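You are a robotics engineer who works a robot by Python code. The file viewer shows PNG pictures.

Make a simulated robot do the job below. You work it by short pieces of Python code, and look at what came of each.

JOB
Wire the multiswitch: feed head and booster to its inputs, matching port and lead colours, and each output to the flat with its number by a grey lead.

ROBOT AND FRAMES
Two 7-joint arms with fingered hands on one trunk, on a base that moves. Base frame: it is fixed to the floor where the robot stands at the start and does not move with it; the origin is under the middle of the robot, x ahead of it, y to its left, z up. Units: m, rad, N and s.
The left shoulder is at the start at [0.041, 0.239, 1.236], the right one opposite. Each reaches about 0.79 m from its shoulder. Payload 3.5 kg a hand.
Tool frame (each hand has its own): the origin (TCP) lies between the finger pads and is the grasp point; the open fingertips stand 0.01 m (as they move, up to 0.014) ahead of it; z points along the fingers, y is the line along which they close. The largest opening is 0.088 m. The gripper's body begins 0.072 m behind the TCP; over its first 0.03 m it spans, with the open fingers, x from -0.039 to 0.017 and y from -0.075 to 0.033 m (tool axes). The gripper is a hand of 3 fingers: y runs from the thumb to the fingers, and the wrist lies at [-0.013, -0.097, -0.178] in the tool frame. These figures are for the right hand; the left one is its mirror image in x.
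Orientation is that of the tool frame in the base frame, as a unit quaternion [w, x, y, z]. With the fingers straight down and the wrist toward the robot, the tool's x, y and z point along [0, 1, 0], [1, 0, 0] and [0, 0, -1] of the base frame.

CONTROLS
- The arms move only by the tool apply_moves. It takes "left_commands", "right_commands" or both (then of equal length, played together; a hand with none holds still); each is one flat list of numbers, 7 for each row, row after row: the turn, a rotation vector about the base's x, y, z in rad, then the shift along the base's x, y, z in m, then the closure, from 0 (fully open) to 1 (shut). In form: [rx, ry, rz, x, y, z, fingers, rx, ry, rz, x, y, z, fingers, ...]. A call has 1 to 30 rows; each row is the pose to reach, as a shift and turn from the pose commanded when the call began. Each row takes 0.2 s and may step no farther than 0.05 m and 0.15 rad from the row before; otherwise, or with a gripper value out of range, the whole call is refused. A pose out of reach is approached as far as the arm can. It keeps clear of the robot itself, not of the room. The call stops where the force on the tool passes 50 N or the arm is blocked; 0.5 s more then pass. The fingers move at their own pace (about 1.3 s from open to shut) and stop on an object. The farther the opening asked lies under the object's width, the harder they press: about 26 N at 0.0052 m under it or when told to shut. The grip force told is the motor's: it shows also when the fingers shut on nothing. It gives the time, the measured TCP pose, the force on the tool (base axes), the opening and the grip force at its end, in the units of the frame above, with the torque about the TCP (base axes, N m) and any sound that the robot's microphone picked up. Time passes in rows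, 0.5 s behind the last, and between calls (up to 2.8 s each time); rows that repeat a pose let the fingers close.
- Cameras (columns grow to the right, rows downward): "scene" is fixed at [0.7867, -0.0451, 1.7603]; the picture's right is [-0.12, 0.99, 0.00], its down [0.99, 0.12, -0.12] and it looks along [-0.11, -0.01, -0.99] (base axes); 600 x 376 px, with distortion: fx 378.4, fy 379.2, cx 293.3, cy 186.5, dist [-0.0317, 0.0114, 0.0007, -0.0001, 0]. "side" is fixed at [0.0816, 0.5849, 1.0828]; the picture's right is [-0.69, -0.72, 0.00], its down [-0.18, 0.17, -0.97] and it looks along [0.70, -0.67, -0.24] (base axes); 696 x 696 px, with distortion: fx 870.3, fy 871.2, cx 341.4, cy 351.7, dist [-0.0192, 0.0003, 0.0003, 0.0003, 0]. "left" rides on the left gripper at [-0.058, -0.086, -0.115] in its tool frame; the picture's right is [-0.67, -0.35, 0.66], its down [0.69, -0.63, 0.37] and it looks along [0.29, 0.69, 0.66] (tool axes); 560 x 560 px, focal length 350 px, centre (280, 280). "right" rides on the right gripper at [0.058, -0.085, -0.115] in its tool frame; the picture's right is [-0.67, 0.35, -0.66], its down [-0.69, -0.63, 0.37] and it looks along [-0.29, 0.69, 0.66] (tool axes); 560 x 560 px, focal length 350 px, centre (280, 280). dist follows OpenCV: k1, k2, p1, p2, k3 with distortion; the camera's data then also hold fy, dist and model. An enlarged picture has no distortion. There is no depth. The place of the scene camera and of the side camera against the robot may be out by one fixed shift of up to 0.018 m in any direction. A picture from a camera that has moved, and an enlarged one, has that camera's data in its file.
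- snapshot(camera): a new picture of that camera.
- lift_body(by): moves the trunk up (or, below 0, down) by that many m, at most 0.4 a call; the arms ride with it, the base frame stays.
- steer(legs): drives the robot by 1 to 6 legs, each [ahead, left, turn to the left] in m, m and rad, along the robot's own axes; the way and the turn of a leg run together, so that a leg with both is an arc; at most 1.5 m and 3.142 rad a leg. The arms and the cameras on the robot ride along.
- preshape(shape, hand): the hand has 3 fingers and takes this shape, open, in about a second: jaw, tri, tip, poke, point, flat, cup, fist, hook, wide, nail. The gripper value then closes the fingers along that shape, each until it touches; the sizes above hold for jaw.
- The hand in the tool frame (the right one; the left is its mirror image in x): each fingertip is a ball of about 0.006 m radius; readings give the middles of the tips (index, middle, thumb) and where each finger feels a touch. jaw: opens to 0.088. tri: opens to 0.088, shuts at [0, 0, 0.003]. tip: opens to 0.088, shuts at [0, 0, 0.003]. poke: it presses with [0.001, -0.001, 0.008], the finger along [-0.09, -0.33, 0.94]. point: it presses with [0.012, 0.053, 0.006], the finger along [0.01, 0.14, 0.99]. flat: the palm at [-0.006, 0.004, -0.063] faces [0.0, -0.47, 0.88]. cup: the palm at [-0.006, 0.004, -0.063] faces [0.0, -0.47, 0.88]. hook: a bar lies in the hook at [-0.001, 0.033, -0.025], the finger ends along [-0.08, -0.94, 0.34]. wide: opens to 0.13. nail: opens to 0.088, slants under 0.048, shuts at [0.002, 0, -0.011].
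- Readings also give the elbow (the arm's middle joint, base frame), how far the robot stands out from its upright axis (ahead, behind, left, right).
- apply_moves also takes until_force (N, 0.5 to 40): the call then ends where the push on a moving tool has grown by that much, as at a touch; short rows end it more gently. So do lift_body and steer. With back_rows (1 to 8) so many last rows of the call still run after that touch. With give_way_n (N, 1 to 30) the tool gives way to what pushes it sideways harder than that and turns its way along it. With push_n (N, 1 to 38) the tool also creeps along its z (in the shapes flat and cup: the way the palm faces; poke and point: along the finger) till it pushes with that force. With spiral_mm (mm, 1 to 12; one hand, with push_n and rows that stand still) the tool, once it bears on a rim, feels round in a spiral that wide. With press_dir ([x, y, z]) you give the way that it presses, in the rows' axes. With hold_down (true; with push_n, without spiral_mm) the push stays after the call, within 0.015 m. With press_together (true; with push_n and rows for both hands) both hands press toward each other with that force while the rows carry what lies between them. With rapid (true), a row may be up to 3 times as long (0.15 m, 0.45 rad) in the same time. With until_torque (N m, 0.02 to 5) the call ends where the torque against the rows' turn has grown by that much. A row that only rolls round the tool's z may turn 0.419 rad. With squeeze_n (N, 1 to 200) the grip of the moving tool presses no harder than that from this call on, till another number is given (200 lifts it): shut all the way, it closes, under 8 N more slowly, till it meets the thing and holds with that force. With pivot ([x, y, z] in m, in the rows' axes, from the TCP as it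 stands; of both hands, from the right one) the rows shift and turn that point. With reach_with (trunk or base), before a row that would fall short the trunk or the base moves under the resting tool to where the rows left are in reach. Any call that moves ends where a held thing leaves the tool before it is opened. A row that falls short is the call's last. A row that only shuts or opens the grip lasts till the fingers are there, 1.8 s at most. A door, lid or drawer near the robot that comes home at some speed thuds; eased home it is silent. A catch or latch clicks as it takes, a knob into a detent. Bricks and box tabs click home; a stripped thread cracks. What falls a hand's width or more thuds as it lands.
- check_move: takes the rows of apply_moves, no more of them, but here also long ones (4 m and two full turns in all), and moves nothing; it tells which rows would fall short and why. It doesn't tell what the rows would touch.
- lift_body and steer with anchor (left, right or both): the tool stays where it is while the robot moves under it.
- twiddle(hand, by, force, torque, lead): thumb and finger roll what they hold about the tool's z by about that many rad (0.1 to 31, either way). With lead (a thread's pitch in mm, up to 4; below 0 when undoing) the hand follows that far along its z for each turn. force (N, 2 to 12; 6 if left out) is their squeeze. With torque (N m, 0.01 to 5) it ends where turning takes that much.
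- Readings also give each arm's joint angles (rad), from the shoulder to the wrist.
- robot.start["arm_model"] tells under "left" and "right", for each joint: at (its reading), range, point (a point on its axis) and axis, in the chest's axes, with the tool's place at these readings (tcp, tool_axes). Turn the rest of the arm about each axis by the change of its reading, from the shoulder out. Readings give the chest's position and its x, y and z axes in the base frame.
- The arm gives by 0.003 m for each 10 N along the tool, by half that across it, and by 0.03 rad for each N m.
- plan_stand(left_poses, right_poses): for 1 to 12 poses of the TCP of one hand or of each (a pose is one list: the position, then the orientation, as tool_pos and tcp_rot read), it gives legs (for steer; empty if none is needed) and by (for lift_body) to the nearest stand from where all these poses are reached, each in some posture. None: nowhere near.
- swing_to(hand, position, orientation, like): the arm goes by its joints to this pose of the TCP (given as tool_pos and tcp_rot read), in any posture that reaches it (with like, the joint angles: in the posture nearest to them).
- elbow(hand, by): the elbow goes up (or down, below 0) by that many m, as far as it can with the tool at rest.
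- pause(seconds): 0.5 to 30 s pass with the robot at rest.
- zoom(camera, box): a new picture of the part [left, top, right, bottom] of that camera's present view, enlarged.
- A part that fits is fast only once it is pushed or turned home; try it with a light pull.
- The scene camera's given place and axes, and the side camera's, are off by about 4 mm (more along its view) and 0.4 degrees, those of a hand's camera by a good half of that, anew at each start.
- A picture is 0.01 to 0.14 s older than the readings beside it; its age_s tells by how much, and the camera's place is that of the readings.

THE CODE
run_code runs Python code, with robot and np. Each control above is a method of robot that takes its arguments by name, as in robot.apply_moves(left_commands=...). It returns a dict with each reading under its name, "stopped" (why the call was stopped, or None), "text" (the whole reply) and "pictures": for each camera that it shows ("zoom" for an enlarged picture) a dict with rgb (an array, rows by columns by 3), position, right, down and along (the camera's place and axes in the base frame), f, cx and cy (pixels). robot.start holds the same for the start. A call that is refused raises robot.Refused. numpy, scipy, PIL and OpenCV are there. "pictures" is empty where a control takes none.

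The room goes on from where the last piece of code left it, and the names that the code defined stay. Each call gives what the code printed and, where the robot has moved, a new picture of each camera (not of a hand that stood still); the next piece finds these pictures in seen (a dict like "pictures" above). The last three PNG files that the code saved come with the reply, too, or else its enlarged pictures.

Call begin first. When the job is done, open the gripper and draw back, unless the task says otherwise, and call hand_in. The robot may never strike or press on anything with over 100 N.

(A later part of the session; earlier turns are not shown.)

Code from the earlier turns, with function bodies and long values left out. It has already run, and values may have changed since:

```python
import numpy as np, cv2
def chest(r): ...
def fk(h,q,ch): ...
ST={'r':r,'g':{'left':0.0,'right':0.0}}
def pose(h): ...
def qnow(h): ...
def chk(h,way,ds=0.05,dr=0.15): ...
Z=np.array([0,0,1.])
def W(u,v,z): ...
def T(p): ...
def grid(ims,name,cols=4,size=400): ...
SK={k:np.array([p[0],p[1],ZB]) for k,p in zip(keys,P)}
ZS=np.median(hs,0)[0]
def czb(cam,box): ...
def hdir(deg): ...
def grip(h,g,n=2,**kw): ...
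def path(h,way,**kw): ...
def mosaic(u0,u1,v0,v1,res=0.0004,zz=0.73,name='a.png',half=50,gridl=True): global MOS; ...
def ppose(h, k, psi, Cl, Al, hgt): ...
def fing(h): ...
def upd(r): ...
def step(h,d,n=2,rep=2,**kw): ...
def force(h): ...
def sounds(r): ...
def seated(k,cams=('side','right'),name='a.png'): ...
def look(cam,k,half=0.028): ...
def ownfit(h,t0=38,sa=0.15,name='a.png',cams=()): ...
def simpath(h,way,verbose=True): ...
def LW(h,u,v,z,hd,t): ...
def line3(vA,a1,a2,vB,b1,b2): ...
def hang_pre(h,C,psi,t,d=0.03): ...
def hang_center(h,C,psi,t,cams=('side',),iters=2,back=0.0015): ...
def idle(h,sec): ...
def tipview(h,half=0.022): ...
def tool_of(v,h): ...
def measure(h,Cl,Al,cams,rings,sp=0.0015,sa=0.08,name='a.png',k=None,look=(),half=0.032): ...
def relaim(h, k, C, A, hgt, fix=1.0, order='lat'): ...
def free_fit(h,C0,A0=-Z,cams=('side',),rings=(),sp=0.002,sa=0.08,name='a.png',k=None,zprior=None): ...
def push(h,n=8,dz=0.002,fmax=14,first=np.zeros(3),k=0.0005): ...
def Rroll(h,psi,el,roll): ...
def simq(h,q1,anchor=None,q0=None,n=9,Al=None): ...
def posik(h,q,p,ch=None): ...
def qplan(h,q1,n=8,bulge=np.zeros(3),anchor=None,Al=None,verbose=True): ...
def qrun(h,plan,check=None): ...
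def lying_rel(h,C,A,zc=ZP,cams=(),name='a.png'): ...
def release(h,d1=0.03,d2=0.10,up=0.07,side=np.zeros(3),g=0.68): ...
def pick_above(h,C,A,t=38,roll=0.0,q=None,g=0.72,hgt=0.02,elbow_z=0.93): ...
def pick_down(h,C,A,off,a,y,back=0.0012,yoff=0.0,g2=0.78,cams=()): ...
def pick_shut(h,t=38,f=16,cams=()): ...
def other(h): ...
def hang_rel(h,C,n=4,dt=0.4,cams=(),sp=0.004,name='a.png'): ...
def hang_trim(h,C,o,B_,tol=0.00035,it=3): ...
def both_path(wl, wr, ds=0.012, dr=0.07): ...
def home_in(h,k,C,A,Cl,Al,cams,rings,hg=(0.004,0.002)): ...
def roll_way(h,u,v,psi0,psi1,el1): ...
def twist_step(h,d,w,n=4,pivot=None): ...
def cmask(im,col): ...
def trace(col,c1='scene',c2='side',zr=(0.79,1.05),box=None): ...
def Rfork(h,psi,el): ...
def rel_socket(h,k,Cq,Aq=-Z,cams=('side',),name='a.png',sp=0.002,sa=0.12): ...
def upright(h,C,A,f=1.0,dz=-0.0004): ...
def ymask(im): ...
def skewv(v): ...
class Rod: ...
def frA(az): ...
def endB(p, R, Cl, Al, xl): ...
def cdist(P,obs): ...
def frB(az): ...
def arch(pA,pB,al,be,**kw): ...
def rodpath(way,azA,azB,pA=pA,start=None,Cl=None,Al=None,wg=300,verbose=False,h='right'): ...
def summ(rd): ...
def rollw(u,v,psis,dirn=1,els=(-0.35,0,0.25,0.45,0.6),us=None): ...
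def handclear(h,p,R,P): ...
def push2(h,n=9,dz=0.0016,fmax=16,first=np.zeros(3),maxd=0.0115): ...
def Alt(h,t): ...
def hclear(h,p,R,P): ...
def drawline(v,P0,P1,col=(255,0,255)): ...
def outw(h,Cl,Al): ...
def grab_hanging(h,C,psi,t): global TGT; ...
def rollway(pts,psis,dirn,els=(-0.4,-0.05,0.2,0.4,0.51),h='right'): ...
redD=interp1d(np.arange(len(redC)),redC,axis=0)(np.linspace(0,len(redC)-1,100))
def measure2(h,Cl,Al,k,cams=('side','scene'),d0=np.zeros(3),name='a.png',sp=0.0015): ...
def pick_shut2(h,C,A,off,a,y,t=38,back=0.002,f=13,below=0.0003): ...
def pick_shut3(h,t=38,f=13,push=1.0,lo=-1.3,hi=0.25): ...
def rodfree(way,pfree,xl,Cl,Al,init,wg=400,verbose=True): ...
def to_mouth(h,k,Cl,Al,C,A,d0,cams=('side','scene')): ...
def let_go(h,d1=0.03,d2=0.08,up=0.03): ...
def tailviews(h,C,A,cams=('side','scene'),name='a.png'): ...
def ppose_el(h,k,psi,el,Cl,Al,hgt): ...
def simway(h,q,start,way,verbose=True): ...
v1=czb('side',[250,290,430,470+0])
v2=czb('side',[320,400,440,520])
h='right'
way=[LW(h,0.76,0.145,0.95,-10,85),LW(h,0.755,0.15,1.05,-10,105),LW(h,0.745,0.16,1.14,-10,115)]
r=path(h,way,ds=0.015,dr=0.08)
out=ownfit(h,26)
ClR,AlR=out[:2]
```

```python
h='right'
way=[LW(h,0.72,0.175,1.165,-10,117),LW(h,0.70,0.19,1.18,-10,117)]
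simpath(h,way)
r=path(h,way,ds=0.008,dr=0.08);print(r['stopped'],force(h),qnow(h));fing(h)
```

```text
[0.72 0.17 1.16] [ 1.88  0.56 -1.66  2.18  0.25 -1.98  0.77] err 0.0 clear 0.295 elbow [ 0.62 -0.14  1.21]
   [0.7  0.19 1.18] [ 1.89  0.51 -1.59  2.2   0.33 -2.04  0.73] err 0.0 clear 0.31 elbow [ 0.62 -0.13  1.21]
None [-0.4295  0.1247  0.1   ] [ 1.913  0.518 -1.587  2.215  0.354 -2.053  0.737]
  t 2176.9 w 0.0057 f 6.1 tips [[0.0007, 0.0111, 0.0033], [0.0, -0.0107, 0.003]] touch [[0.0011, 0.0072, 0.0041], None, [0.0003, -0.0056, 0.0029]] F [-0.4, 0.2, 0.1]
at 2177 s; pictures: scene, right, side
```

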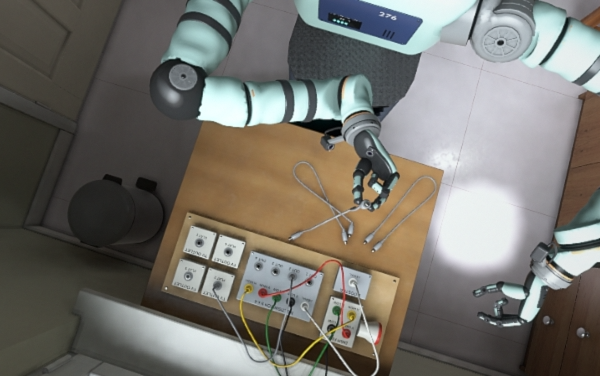

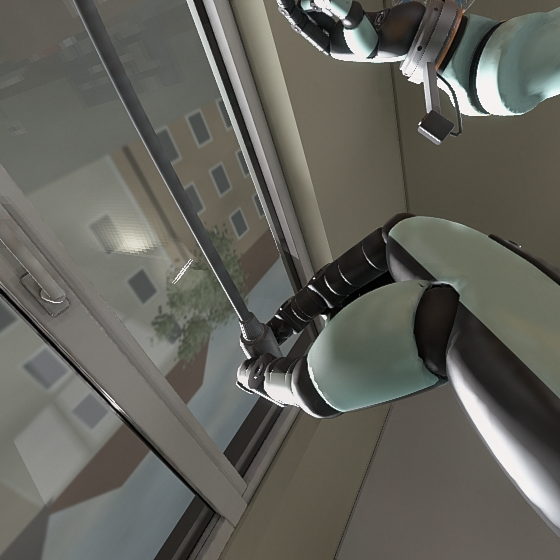

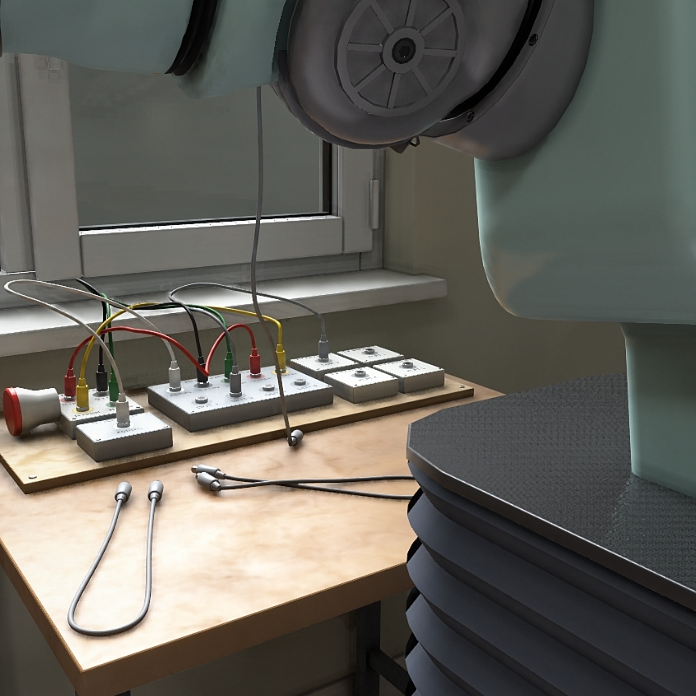

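```python
h='right'
print(T(np.array(chest(ST['r'])[0])), T(fk(h,qnow(h),chest(ST['r']))[2][1]))
wayA=[LW(h,0.73,0.15,1.235,-10,117),LW(h,0.75,0.03,1.24,-15,117),LW(h,0.76,-0.07,1.24,-20,117),LW(h,0.765,-0.06,1.18,-15,117)]
pts=[(0.77,0.0,1.12),(0.78,0.04,1.06),(0.79,0.07,1.0),(0.81,0.08,0.93),(0.84,0.07,0.87)]
for psis in ((0.0,0,0.2,0.5,0.7),(0.1,0,0.2,0.6,1.0)):
    wayB=rollway(pts,psis,-1,els=(-0.4,-0.05,0.2,0.4,0.47))
    simpath(h,wayA+wayB+[ppose(h,'O3',psis[-1],ClR,AlR,0.02),ppose(h,'O3',psis[-1],ClR,AlR,-0.01)]);print()
print(chk(h,wayA)['text'][:200])
```

```text
[0.2656 0.1093 1.1346] [ 0.3251 -0.1233  1.1522]
   [0.73 0.15 1.24] [ 2.04  0.74 -1.6   2.25  0.35 -1.81  0.71] err 0.0 clear 0.365 elbow [ 0.6  -0.18  1.27]
   [0.75 0.03 1.24] [ 2.04  1.13 -1.72  2.42  0.19 -1.64  0.72] err 0.0 clear 0.37 elbow [ 0.55 -0.29  1.27]
   [ 0.76 -0.07  1.24] [ 2.04  1.46 -1.83  2.47 -0.02 -1.41  0.71] err 0.0 clear 0.37 elbow [ 0.48 -0.36  1.27]
   [ 0.76 -0.06  1.18] [ 1.87  1.39 -1.89  2.43 -0.27 -1.45  0.83] err 0.0 clear 0.31 elbow [ 0.5  -0.35  1.24]
   [ 0.77 -0.    1.12] [ 1.78  1.24 -1.93  2.31 -0.56 -1.31  1.  ] err 0.0 clear 0.255 elbow [ 0.54 -0.33  1.22]
   [0.78 0.04 1.06] [ 2.28  0.95 -2.18  2.29  0.39 -1.06  0.31] err 0.0 clear 0.299 elbow [ 0.55 -0.23  1.32]
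   [0.79 0.07 1.  ] [ 2.64  0.33 -2.54  2.01  1.01 -0.49 -0.62] err 0.0 clear 0.243 elbow [ 0.52 -0.04  1.37]
   [0.81 0.08 0.93] [ 2.43  0.12 -2.54  1.85  1.22 -0.89 -1.5 ] err 0.0 clear 0.123 elbow [0.56 0.01 1.3 ]
   [0.84 0.07 0.87] [ 2.05  0.22 -2.54  1.74  0.8  -1.39 -1.78] err 0.0 clear 0.063 elbow [ 0.61 -0.05  1.21]
   [0.89 0.08 0.8 ] [ 1.8   0.14 -2.54  1.31  0.7  -1.2  -1.95] err 0.0 clear -0.006 elbow [ 0.62 -0.05  1.13]
   [0.89 0.08 0.77] [ 1.7   0.11 -2.54  1.2   0.67 -1.19 -1.96] err 0.0 clear -0.036 elbow [ 0.61 -0.05  1.09]

   [0.73 0.15 1.24] [ 2.04  0.74 -1.6   2.25  0.35 -1.81  0.71] err 0.0 clear 0.365 elbow [ 0.6  -0.18  1.27]
   [0.75 0.03 1.24] [ 2.04  1.13 -1.72  2.42  0.19 -1.64  0.72] err 0.0 clear 0.37 elbow [ 0.55 -0.29  1.27]
   [ 0.76 -0.07  1.24] [ 2.04  1.46 -1.83  2.47 -0.02 -1.41  0.71] err 0.0 clear 0.37 elbow [ 0.48 -0.36  1.27]
   [ 0.76 -0.06  1.18] [ 1.87  1.39 -1.89  2.43 -0.27 -1.45  0.83] err 0.0 clear 0.31 elbow [ 0.5  -0.35  1.24]
   [ 0.77 -0.    1.12] [ 1.79  1.28 -1.95  2.27 -0.74 -1.2   1.11] err 0.0 clear 0.255 elbow [ 0.53 -0.34  1.22]
   [0.78 0.04 1.06] [ 2.3   0.93 -2.21  2.29  0.38 -1.06  0.35] err 0.0 clear 0.299 elbow [ 0.55 -0.23  1.32]
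   [0.79 0.07 1.  ] [ 2.64  0.33 -2.53  2.01  1.02 -0.5  -0.63] err 0.0 clear 0.243 elbow [ 0.52 -0.04  1.37]
   [0.81 0.08 0.93] [ 2.41  0.19 -2.54  1.89  1.06 -0.9  -1.48] err 0.0 clear 0.123 elbow [ 0.56 -0.01  1.3 ]
   [0.84 0.07 0.87] [ 1.98  0.41 -2.54  1.75  0.28 -1.25 -1.85] err 0.0 clear 0.063 elbow [ 0.62 -0.11  1.21]
   [0.89 0.08 0.8 ] [ 1.76  0.28 -2.54  1.33  0.18 -1.04 -1.89] err 0.0 clear -0.006 elbow [ 0.63 -0.09  1.13]
   [0.89 0.08 0.77] [ 1.67  0.24 -2.54  1.22  0.15 -1.03 -1.89] err 0.0 clear -0.036 elbow [ 0.62 -0.09  1.1 ]

every row is in reach
right fingertips at the last pose, as now bent (base frame): [[0.749, -0.189, 1.18], [0.698, -0.179, 1.163], [0.739, -0.207, 1.18]]
at 2177 s; pictures: scene, side
```

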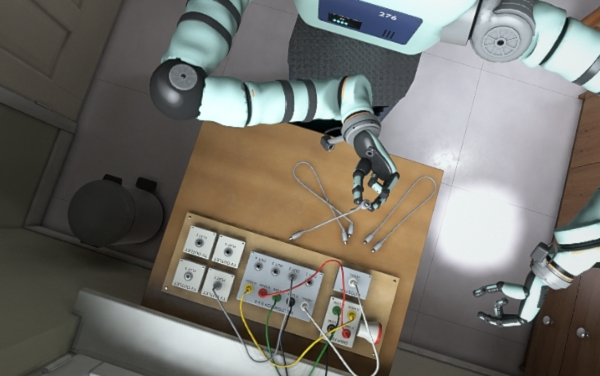

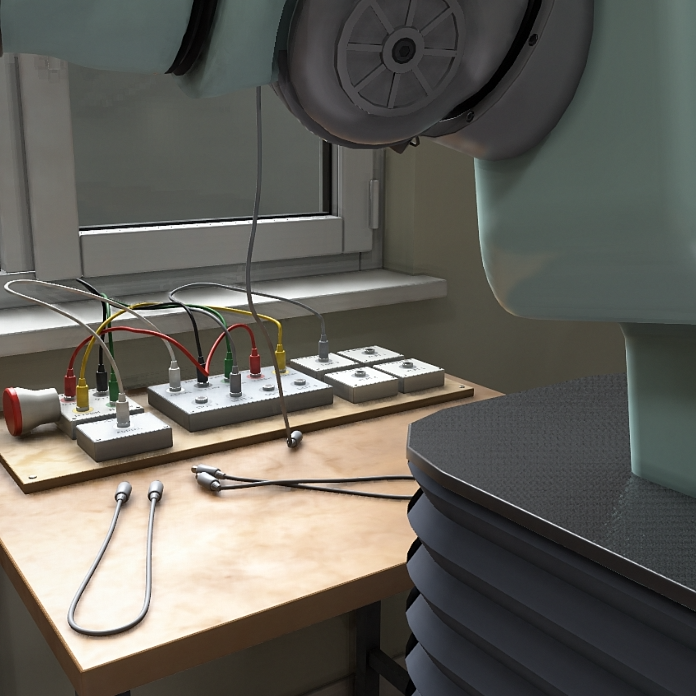

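```python
h='right'
r=path(h,wayA[:3],ds=0.01,dr=0.08);print(r['stopped'],force(h),qnow(h));upd(robot.pause(seconds=1.0));fing(h)
```

```text
None [ 0.4115 -0.0264  0.2   ] [ 2.019  1.463 -1.812  2.473 -0.028 -1.419  0.7  ]
  t 2185.8 w 0.0075 f 6.4 tips [[0.0007, 0.0111, 0.0033], [0.0, -0.0107, 0.003]] touch [[0.0019, 0.0071, 0.0028], None, [0.0014, -0.0052, 0.0031]] F [-0.07, -0.08, -0.38]
at 2186 s; pictures: scene, right, side
```

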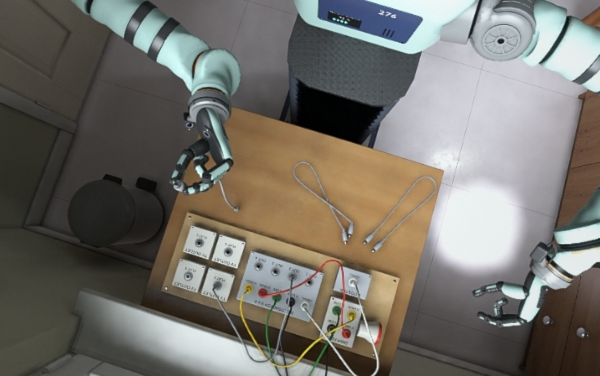

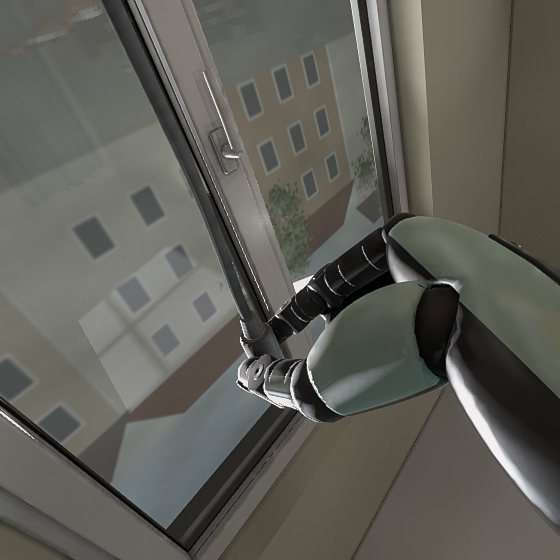

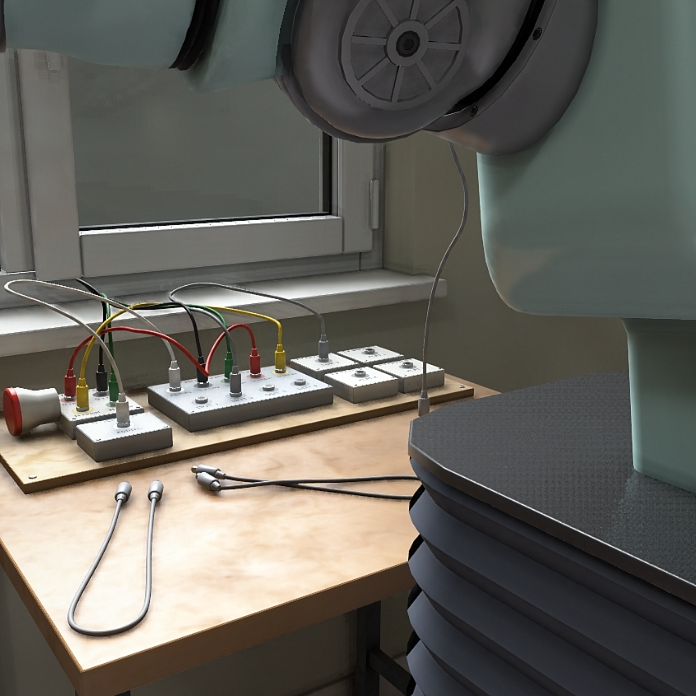

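```python
h='right'
grip(h,1.0,2,squeeze_n=22);fing(h)
w=[LW(h,0.755,-0.075,1.222,-20,117),LW(h,0.775,-0.045,1.195,-18,117),LW(h,0.785,-0.02,1.16,-12,115)]
r=path(h,w,ds=0.008,dr=0.08);print(r['stopped'],force(h),qnow(h))
pts=[(0.79,0.01,1.12),(0.795,0.04,1.06),(0.80,0.06,1.0),(0.82,0.08,0.93),(0.845,0.07,0.87)]
wayB=rollway(pts,(0.0,0,0.2,0.5,0.8),-1,els=(-0.4,-0.05,0.2,0.4,0.47))
r=path(h,wayB[:2],ds=0.015,dr=0.1);print(r['stopped'],force(h),qnow(h));fing(h)
```

```text
t 2186.7 w 0.0072 f 9.8 tips [[0.0009, 0.0099, 0.0033], [0.0012, -0.0111, 0.0033]] touch [[0.0004, 0.0072, 0.0034], None, [0.0001, -0.007, 0.0031]] F [-0.13, -0.08, -0.19]
None [-0.5638  0.3035 -0.4   ] [ 1.817  1.227 -1.857  2.325 -0.258 -1.456  0.855]
None [-0.3407  0.7509 -0.7   ] [ 2.264  0.923 -2.213  2.238  0.328 -1.016  0.342]
  t 2193.3 w 0.0059 f 10.1 tips [[0.0022, 0.0094, 0.0033], [0.0001, -0.0087, 0.0031]] touch [[0.001, 0.0071, 0.0021], None, [0.0003, -0.0061, 0.0025]] F [-0.2, 0.8, -0.7]
at 2193 s; pictures: scene, right, side
```

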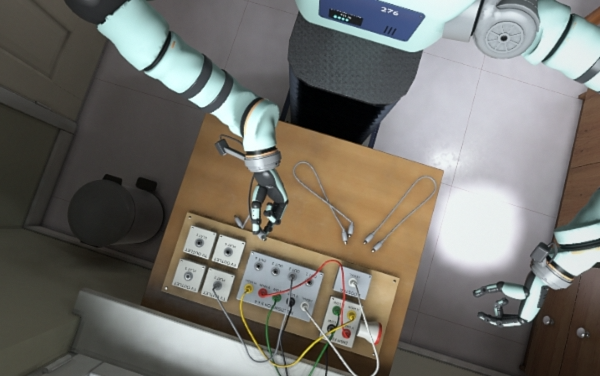

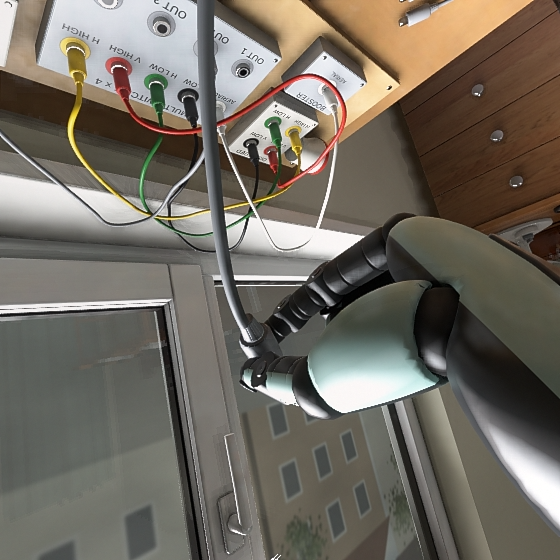

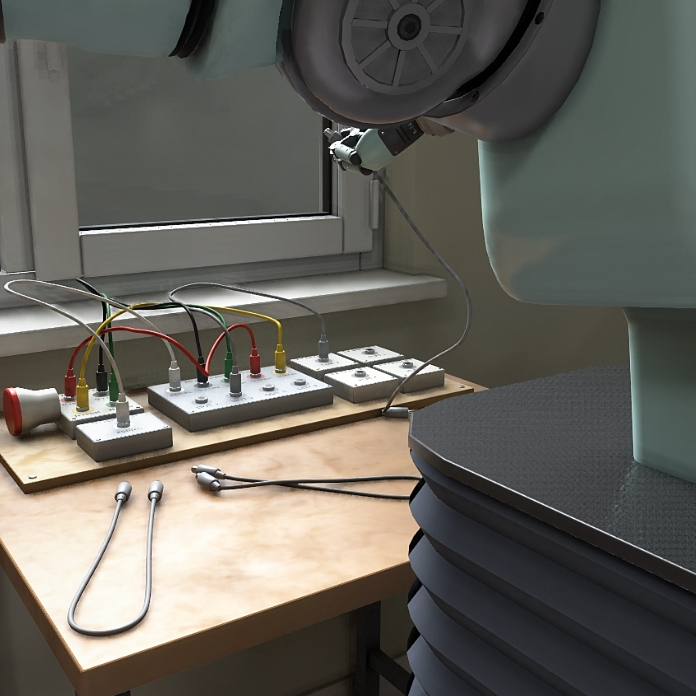

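```python
h='right'
r=path(h,wayB[2:4],ds=0.015,dr=0.1);print(r['stopped'],force(h),qnow(h));fing(h)
out=ownfit(h,27);ClR,AlR=out[:2]
```

```text
None [ 0.3491 -0.2411 -0.2   ] [ 2.129  0.393 -2.229  1.81   1.223 -1.272 -1.684]
  t 2200.6 w 0.0081 f 9.7 tips [[0.0006, 0.0097, 0.003], [0.0014, -0.0091, 0.0032]] touch [[0.0009, 0.0069, 0.0026], None, [0.0004, -0.0062, 0.0029]] F [0.3, -0.3, -0.2]
  Cl [0.0009 0.0006 0.0017] Al [-0.8868 -0.0596  0.4582] tilt 27.3 axis [-0.1301  0.5635 -0.8158] [0.65]
  rel. to GC: outward -0.8 mm, toward pin -1.4 mm
at 2201 s; pictures: scene, right, side, a.png
```

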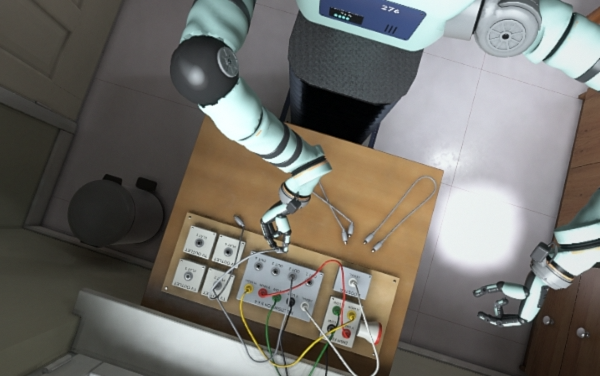

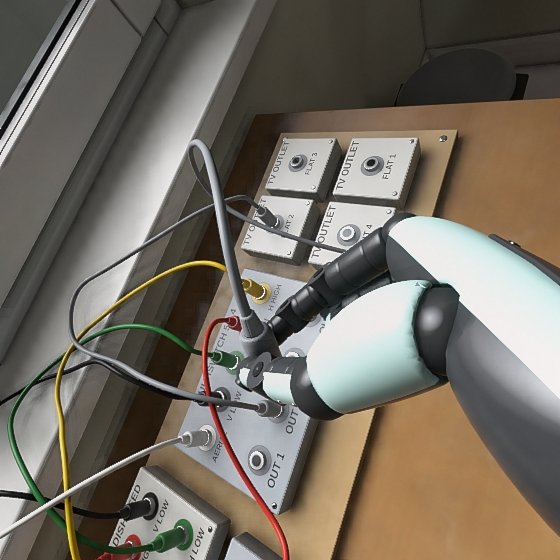

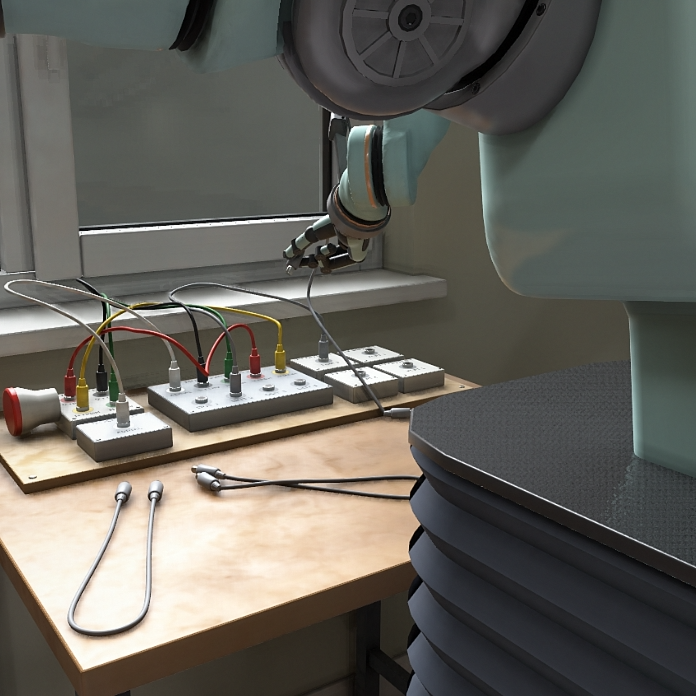

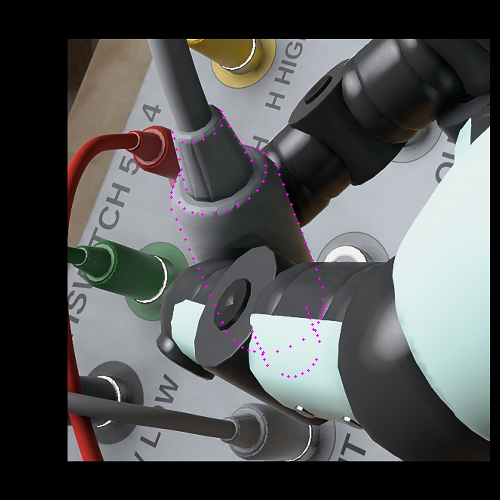

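```python
h='right';k='O3'
p1,R1=ppose(h,k,0.8,ClR,AlR,0.02)
w=[wayB[4],(p1-0.012*hdir(46)+0.02*Z,R1),(p1,R1)]
simpath(h,w);print([hclear(h,*x,redD) for x in w])
r=path(h,w,ds=0.015,dr=0.1);print(r['stopped'],force(h),qnow(h));upd(robot.pause(seconds=0.5))
ClR,AlR,C,A,d0=measure2(h,ClR,AlR,k)
```

```text
[0.84 0.07 0.87] [ 1.97  0.29 -2.52  1.69  0.6  -1.34 -1.84] err 0.0 clear 0.063 elbow [ 0.62 -0.08  1.21]
   [0.88 0.07 0.82] [ 1.79  0.2  -2.54  1.39  0.55 -1.25 -1.94] err 0.0 clear 0.015 elbow [ 0.62 -0.07  1.15]
   [0.89 0.08 0.8 ] [ 1.73  0.16 -2.54  1.27  0.54 -1.19 -1.97] err 0.0 clear -0.005 elbow [ 0.61 -0.06  1.12]
[array([0.083, 0.174, 0.162]), array([0.037, 0.124, 0.126]), array([0.03 , 0.104, 0.111])]
None [-1.7082 -0.1093 -0.6   ] [ 1.564  0.337 -2.203  1.271  0.37  -1.227 -2.255]
  Cl [0.0008 0.0005 0.0012] tilt 24.6 outw -1.3 pin -1.5 [0.48] axis(hand) [-0.0258 -0.043  -0.9987] | fixed cams: shift [2.  0.1 0.4] axis [-0.0072 -0.016  -0.9998] [0.51, 0.39]
  tip - socket (mm) [ 3.5 -0.4 18.2]
at 2208 s; pictures: scene, right, side, a.png
```

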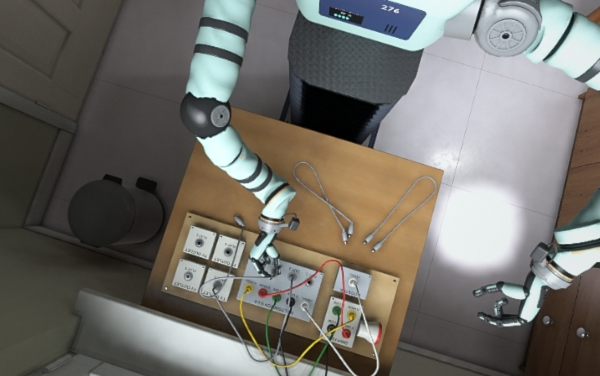

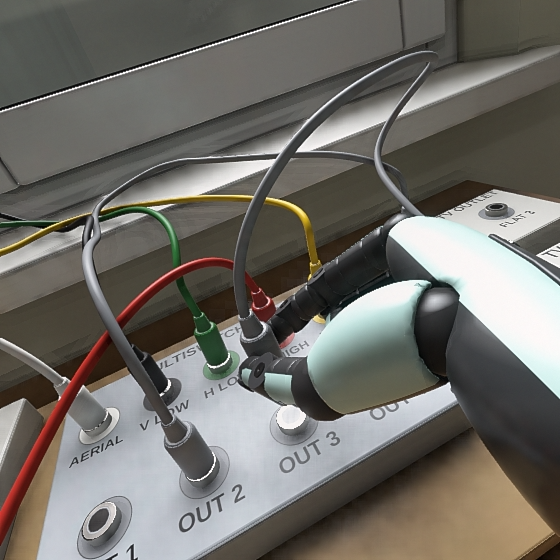

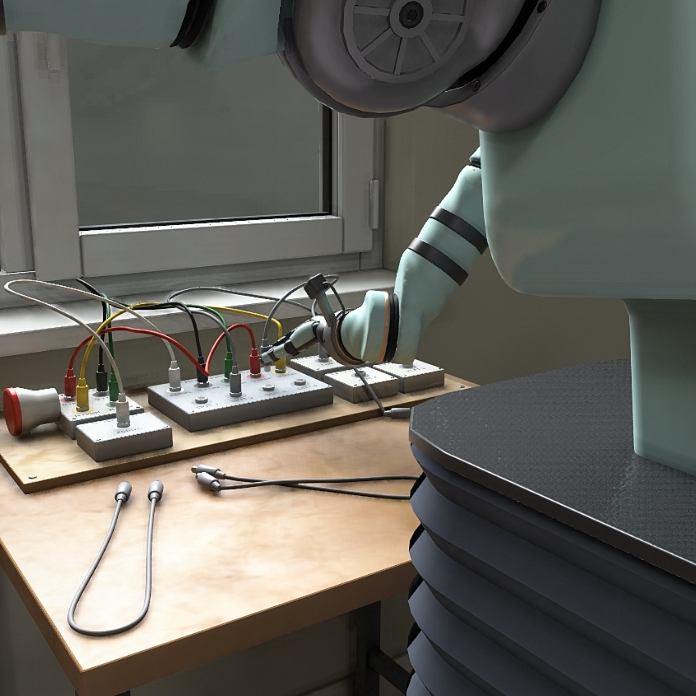

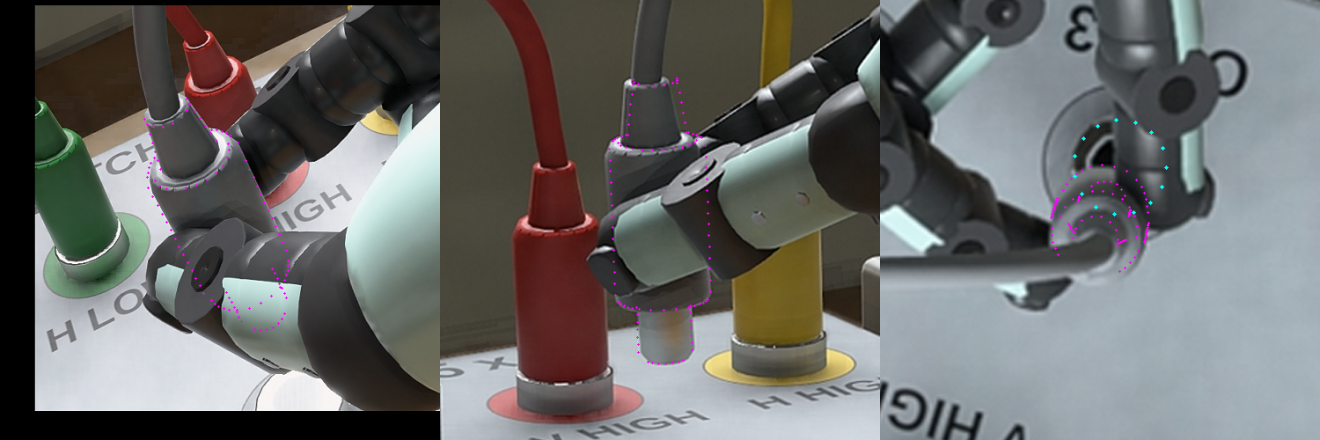

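```python
def enter(h,k,Cl,Al,C,A,d0,cams=('side','scene'),f=14,fix=0.6):
    relaim(h,k,C,A,0.003,fix=fix)
    Cl,Al,C,A,d0=measure2(h,Cl,Al,k,d0=d0,name='b.png',cams=cams)
    for i in range(2):
        e=np.r_[SK[k][:2],0]-(C+0.021*A)*[1,1,0];hg=(C+0.021*A)[2]-ZS
        if np.linalg.norm(e)<0.0012 and hg<0.0038: break
        step(h,0.8*e-(hg-0.0025)*Z);Cl,Al,C,A,d0=measure2(h,Cl,Al,k,d0=d0,name='b.png',cams=cams)
    e=np.r_[SK[k][:2],0]-(C+0.021*A)*[1,1,0];hg=(C+0.021*A)[2]-ZS
    r=step(h,0.8*e-(hg+0.0015)*Z,n=3,squeeze_n=f);print('  F',np.round(force(h),1),r[h+'_finger_force'])
    return measure2(h,Cl,Al,k,d0=d0,cams=cams)
ClR,AlR,C,A,d0=enter(h,k,ClR,AlR,C,A,d0)
```

```text
moved [ -3.6   0.2 -15.2] F [-0.1 -0.1 -0.4] None
  Cl [0.0008 0.0005 0.0008] tilt 23.9 outw -1.7 pin -1.7 [0.49] axis(hand) [-0.0202 -0.0561 -0.9982] | fixed cams: shift [ 2.9  0.7 -0.7] axis [-0.0054 -0.061  -0.9981] [0.65, 0.38]
  tip - socket (mm) [-1.  -0.5  3. ]
  F [-0.3  0.   0. ] 6.3
  Cl [0.0014 0.0001 0.0006] tilt 22.7 outw -1.6 pin -2.2 [0.49] axis(hand) [-0.0618 -0.0464 -0.997 ] | fixed cams: shift [2.1 1.  0.1] axis [-0.0429 -0.0386 -0.9983] [0.61, 0.41]
  tip - socket (mm) [ 0.4 -0.  -0.2]
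at 2211 s; pictures: scene, right, side, b.png, a.png
```

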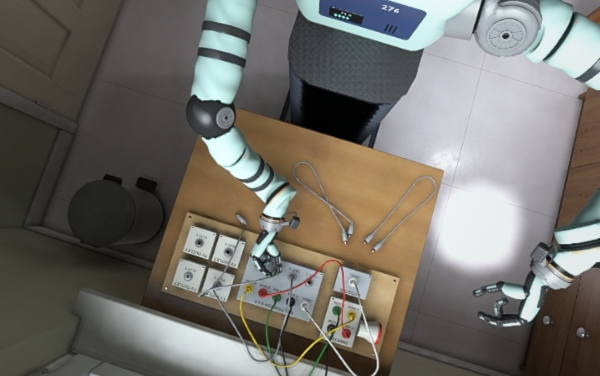

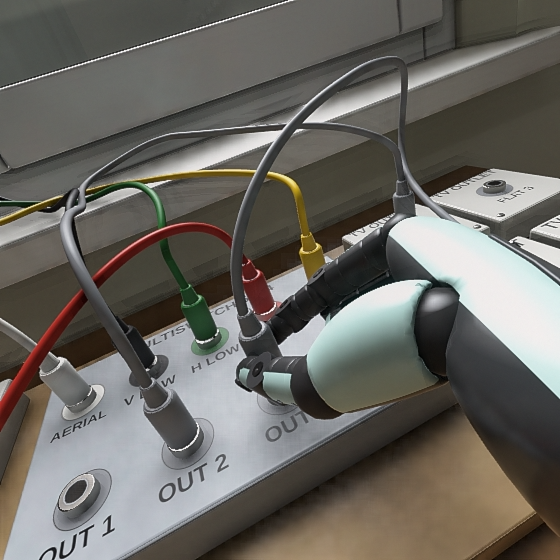

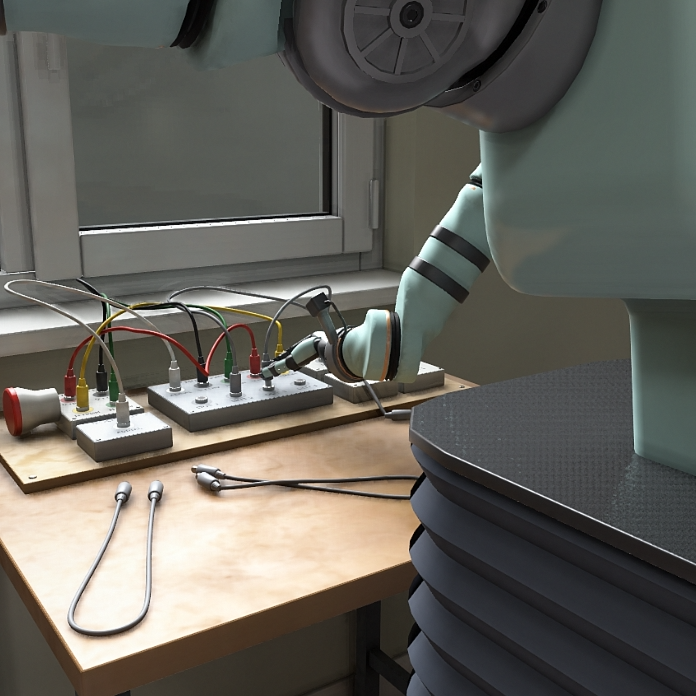

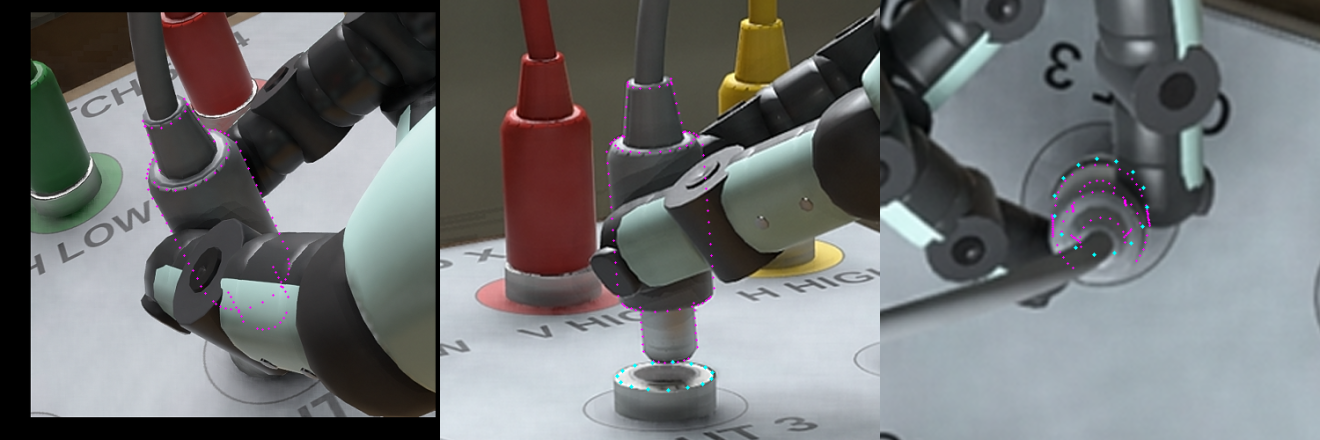

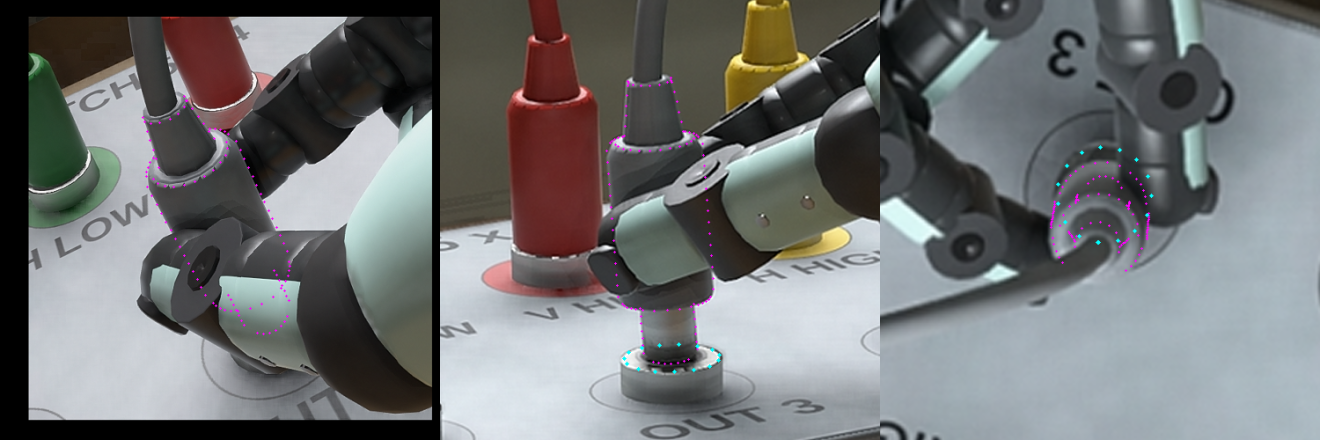

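```python
h='right';k='O3'
grip(h,1.0,1,squeeze_n=13)
ok=push2(h,10,first=W(-0.0008,-0.0006,0));print(ok)
grid([look('side',k),look('scene',k),look('right',k)],'a.png',3,480)
```

```text
0 dz -2.3 F [-0.3  0.1  2.5] w 0.0074 f 10.9 [] 
  1 dz -2.7 F [-0.   0.4  3.9] w 0.0079 f 12.8 [] 
  2 dz -3.4 F [ 0.7 -0.3  4.6] w 0.0080 f 13.4 [] 
  3 dz -4.2 F [ 0.5 -0.1  8.2] w 0.0078 f 13.1 [] 
  4 dz -7.0 F [-0.7  0.   8. ] w 0.0072 f 12.6 [] 
  5 dz -7.3 F [-2.9  1.4  7.7] w 0.0069 f 13.0 [] 
  6 dz -8.7 F [-2.6  1.   9.7] w 0.0075 f 13.1 [] 
  7 dz -10.2 F [-1.4  0.5 10.6] w 0.0068 f 12.8 [] 
  8 dz -12.3 F [-2.4 -1.2 10.3] w 0.0072 f 12.9 ['heard: snap'] 
True
at 2220 s; pictures: scene, right, side, a.png
```

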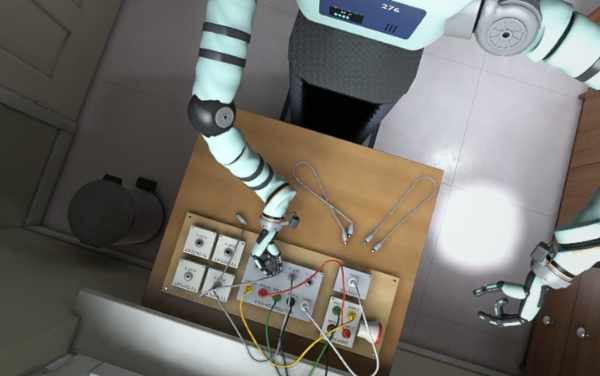

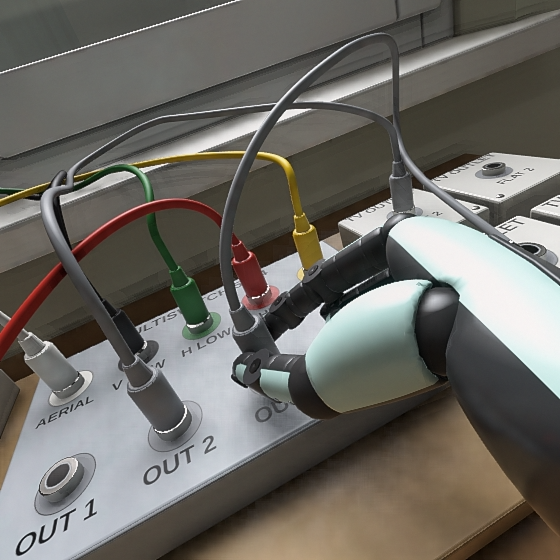

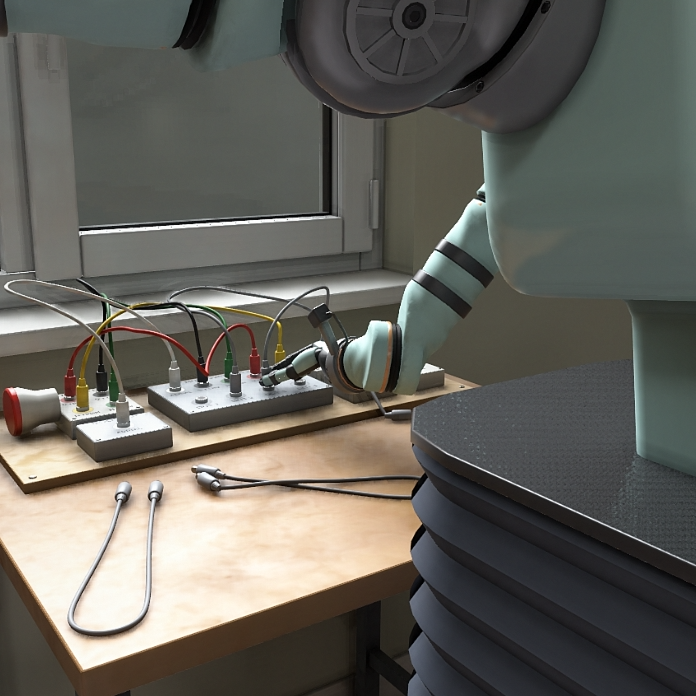

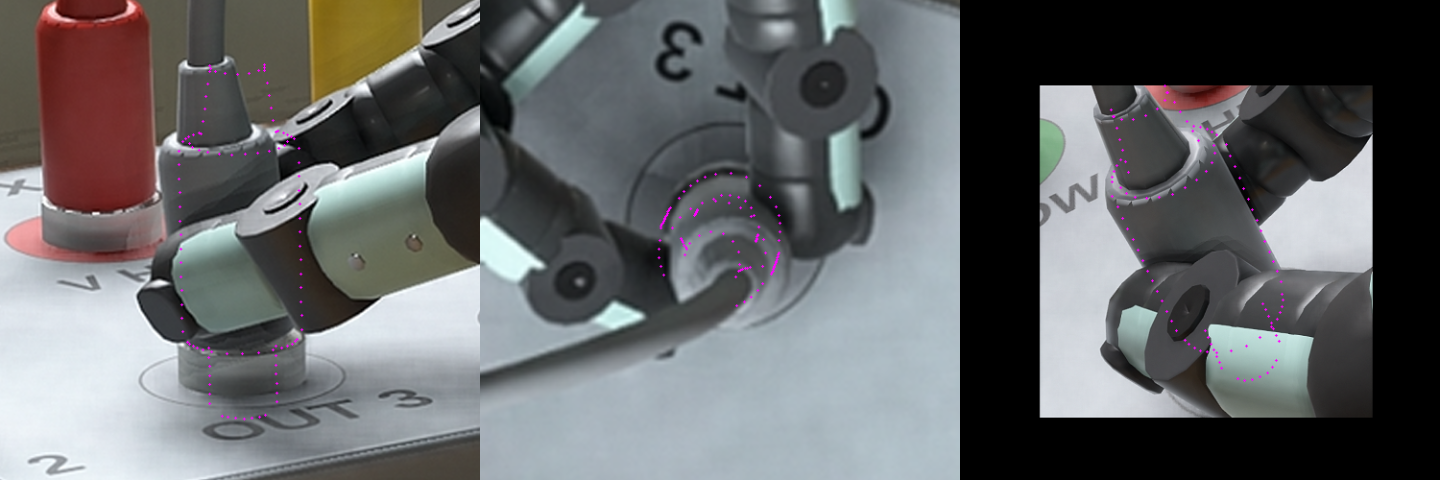

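```python
h='right';k='O3'
r=step(h,-0.0016*hdir(46)-0.0004*Z);print(force(h),sounds(r))
r=step(h,-0.0008*hdir(46)-0.001*Z);print(force(h),sounds(r))
grid([look('side',k),look('scene',k),look('right',k)],'a.png',3,480)
```

```text
[ 0.2885 -0.4657  9.56  ] []
[ 1.4988  0.2539 12.28  ] []
at 2222 s; pictures: scene, side, a.png
```

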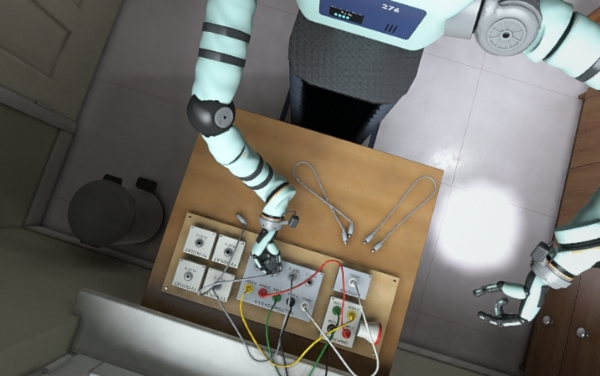

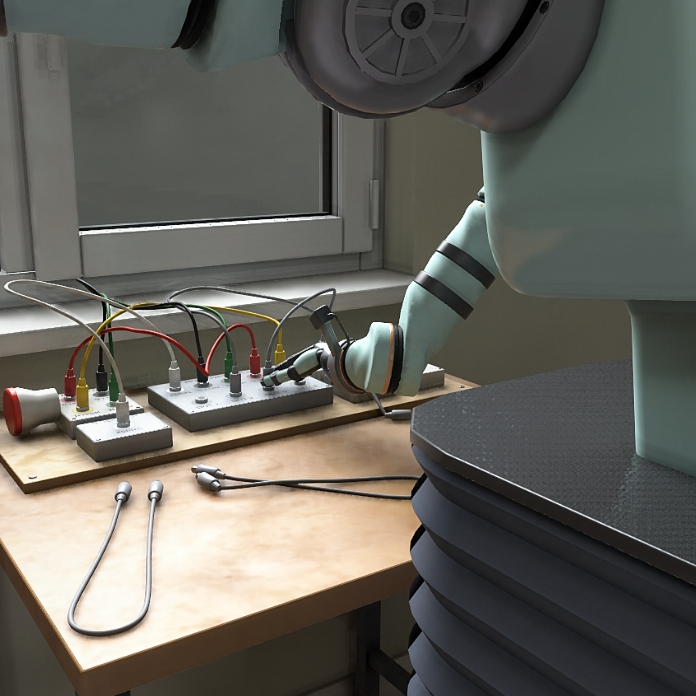

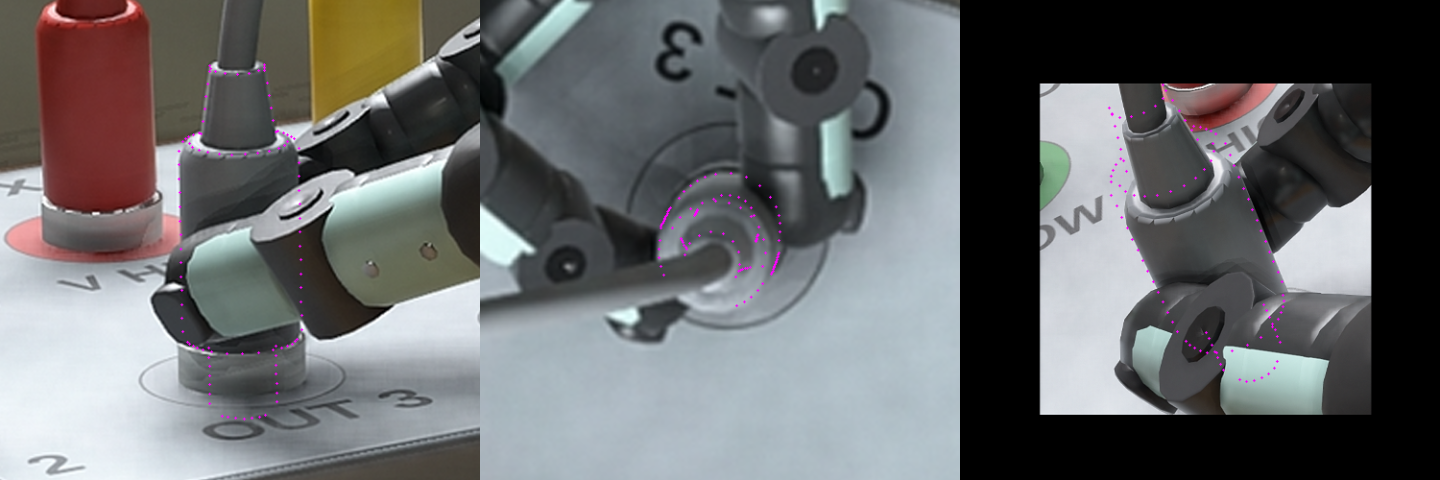

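```python
h='right';k='O3'
let_go(h,0.03,0.07,0.05)
seated(k,('side','scene','right'))
p,R=pose(h)
r=path(h,[(W(0.76,0.10,0.90),R)]);print(r['stopped'],qnow(h))
mosaic(0.66,1.06,-0.24,0.16,name='b.png')
```

```text
t 2225.1 w 0.0233 f 0.2 tips [[-0.0003, 0.0179, 0.0044], [0.0004, -0.0185, 0.0031]] touch None F [-0.09, 0.46, 0.49]
  back [-0.2 -0.1 -0.7] None
O3 offset from seated (mm) [-1.3 -0.1 -0. ] [ 0.0225  0.0112 -0.9997] [0.32, 0.42, 0.64]
off by 0.0048 0.005
None [ 1.6    0.564 -1.92   2.004  0.66  -1.913 -2.248]
at 2231 s; pictures: scene, right, side, a.png, b.png
```

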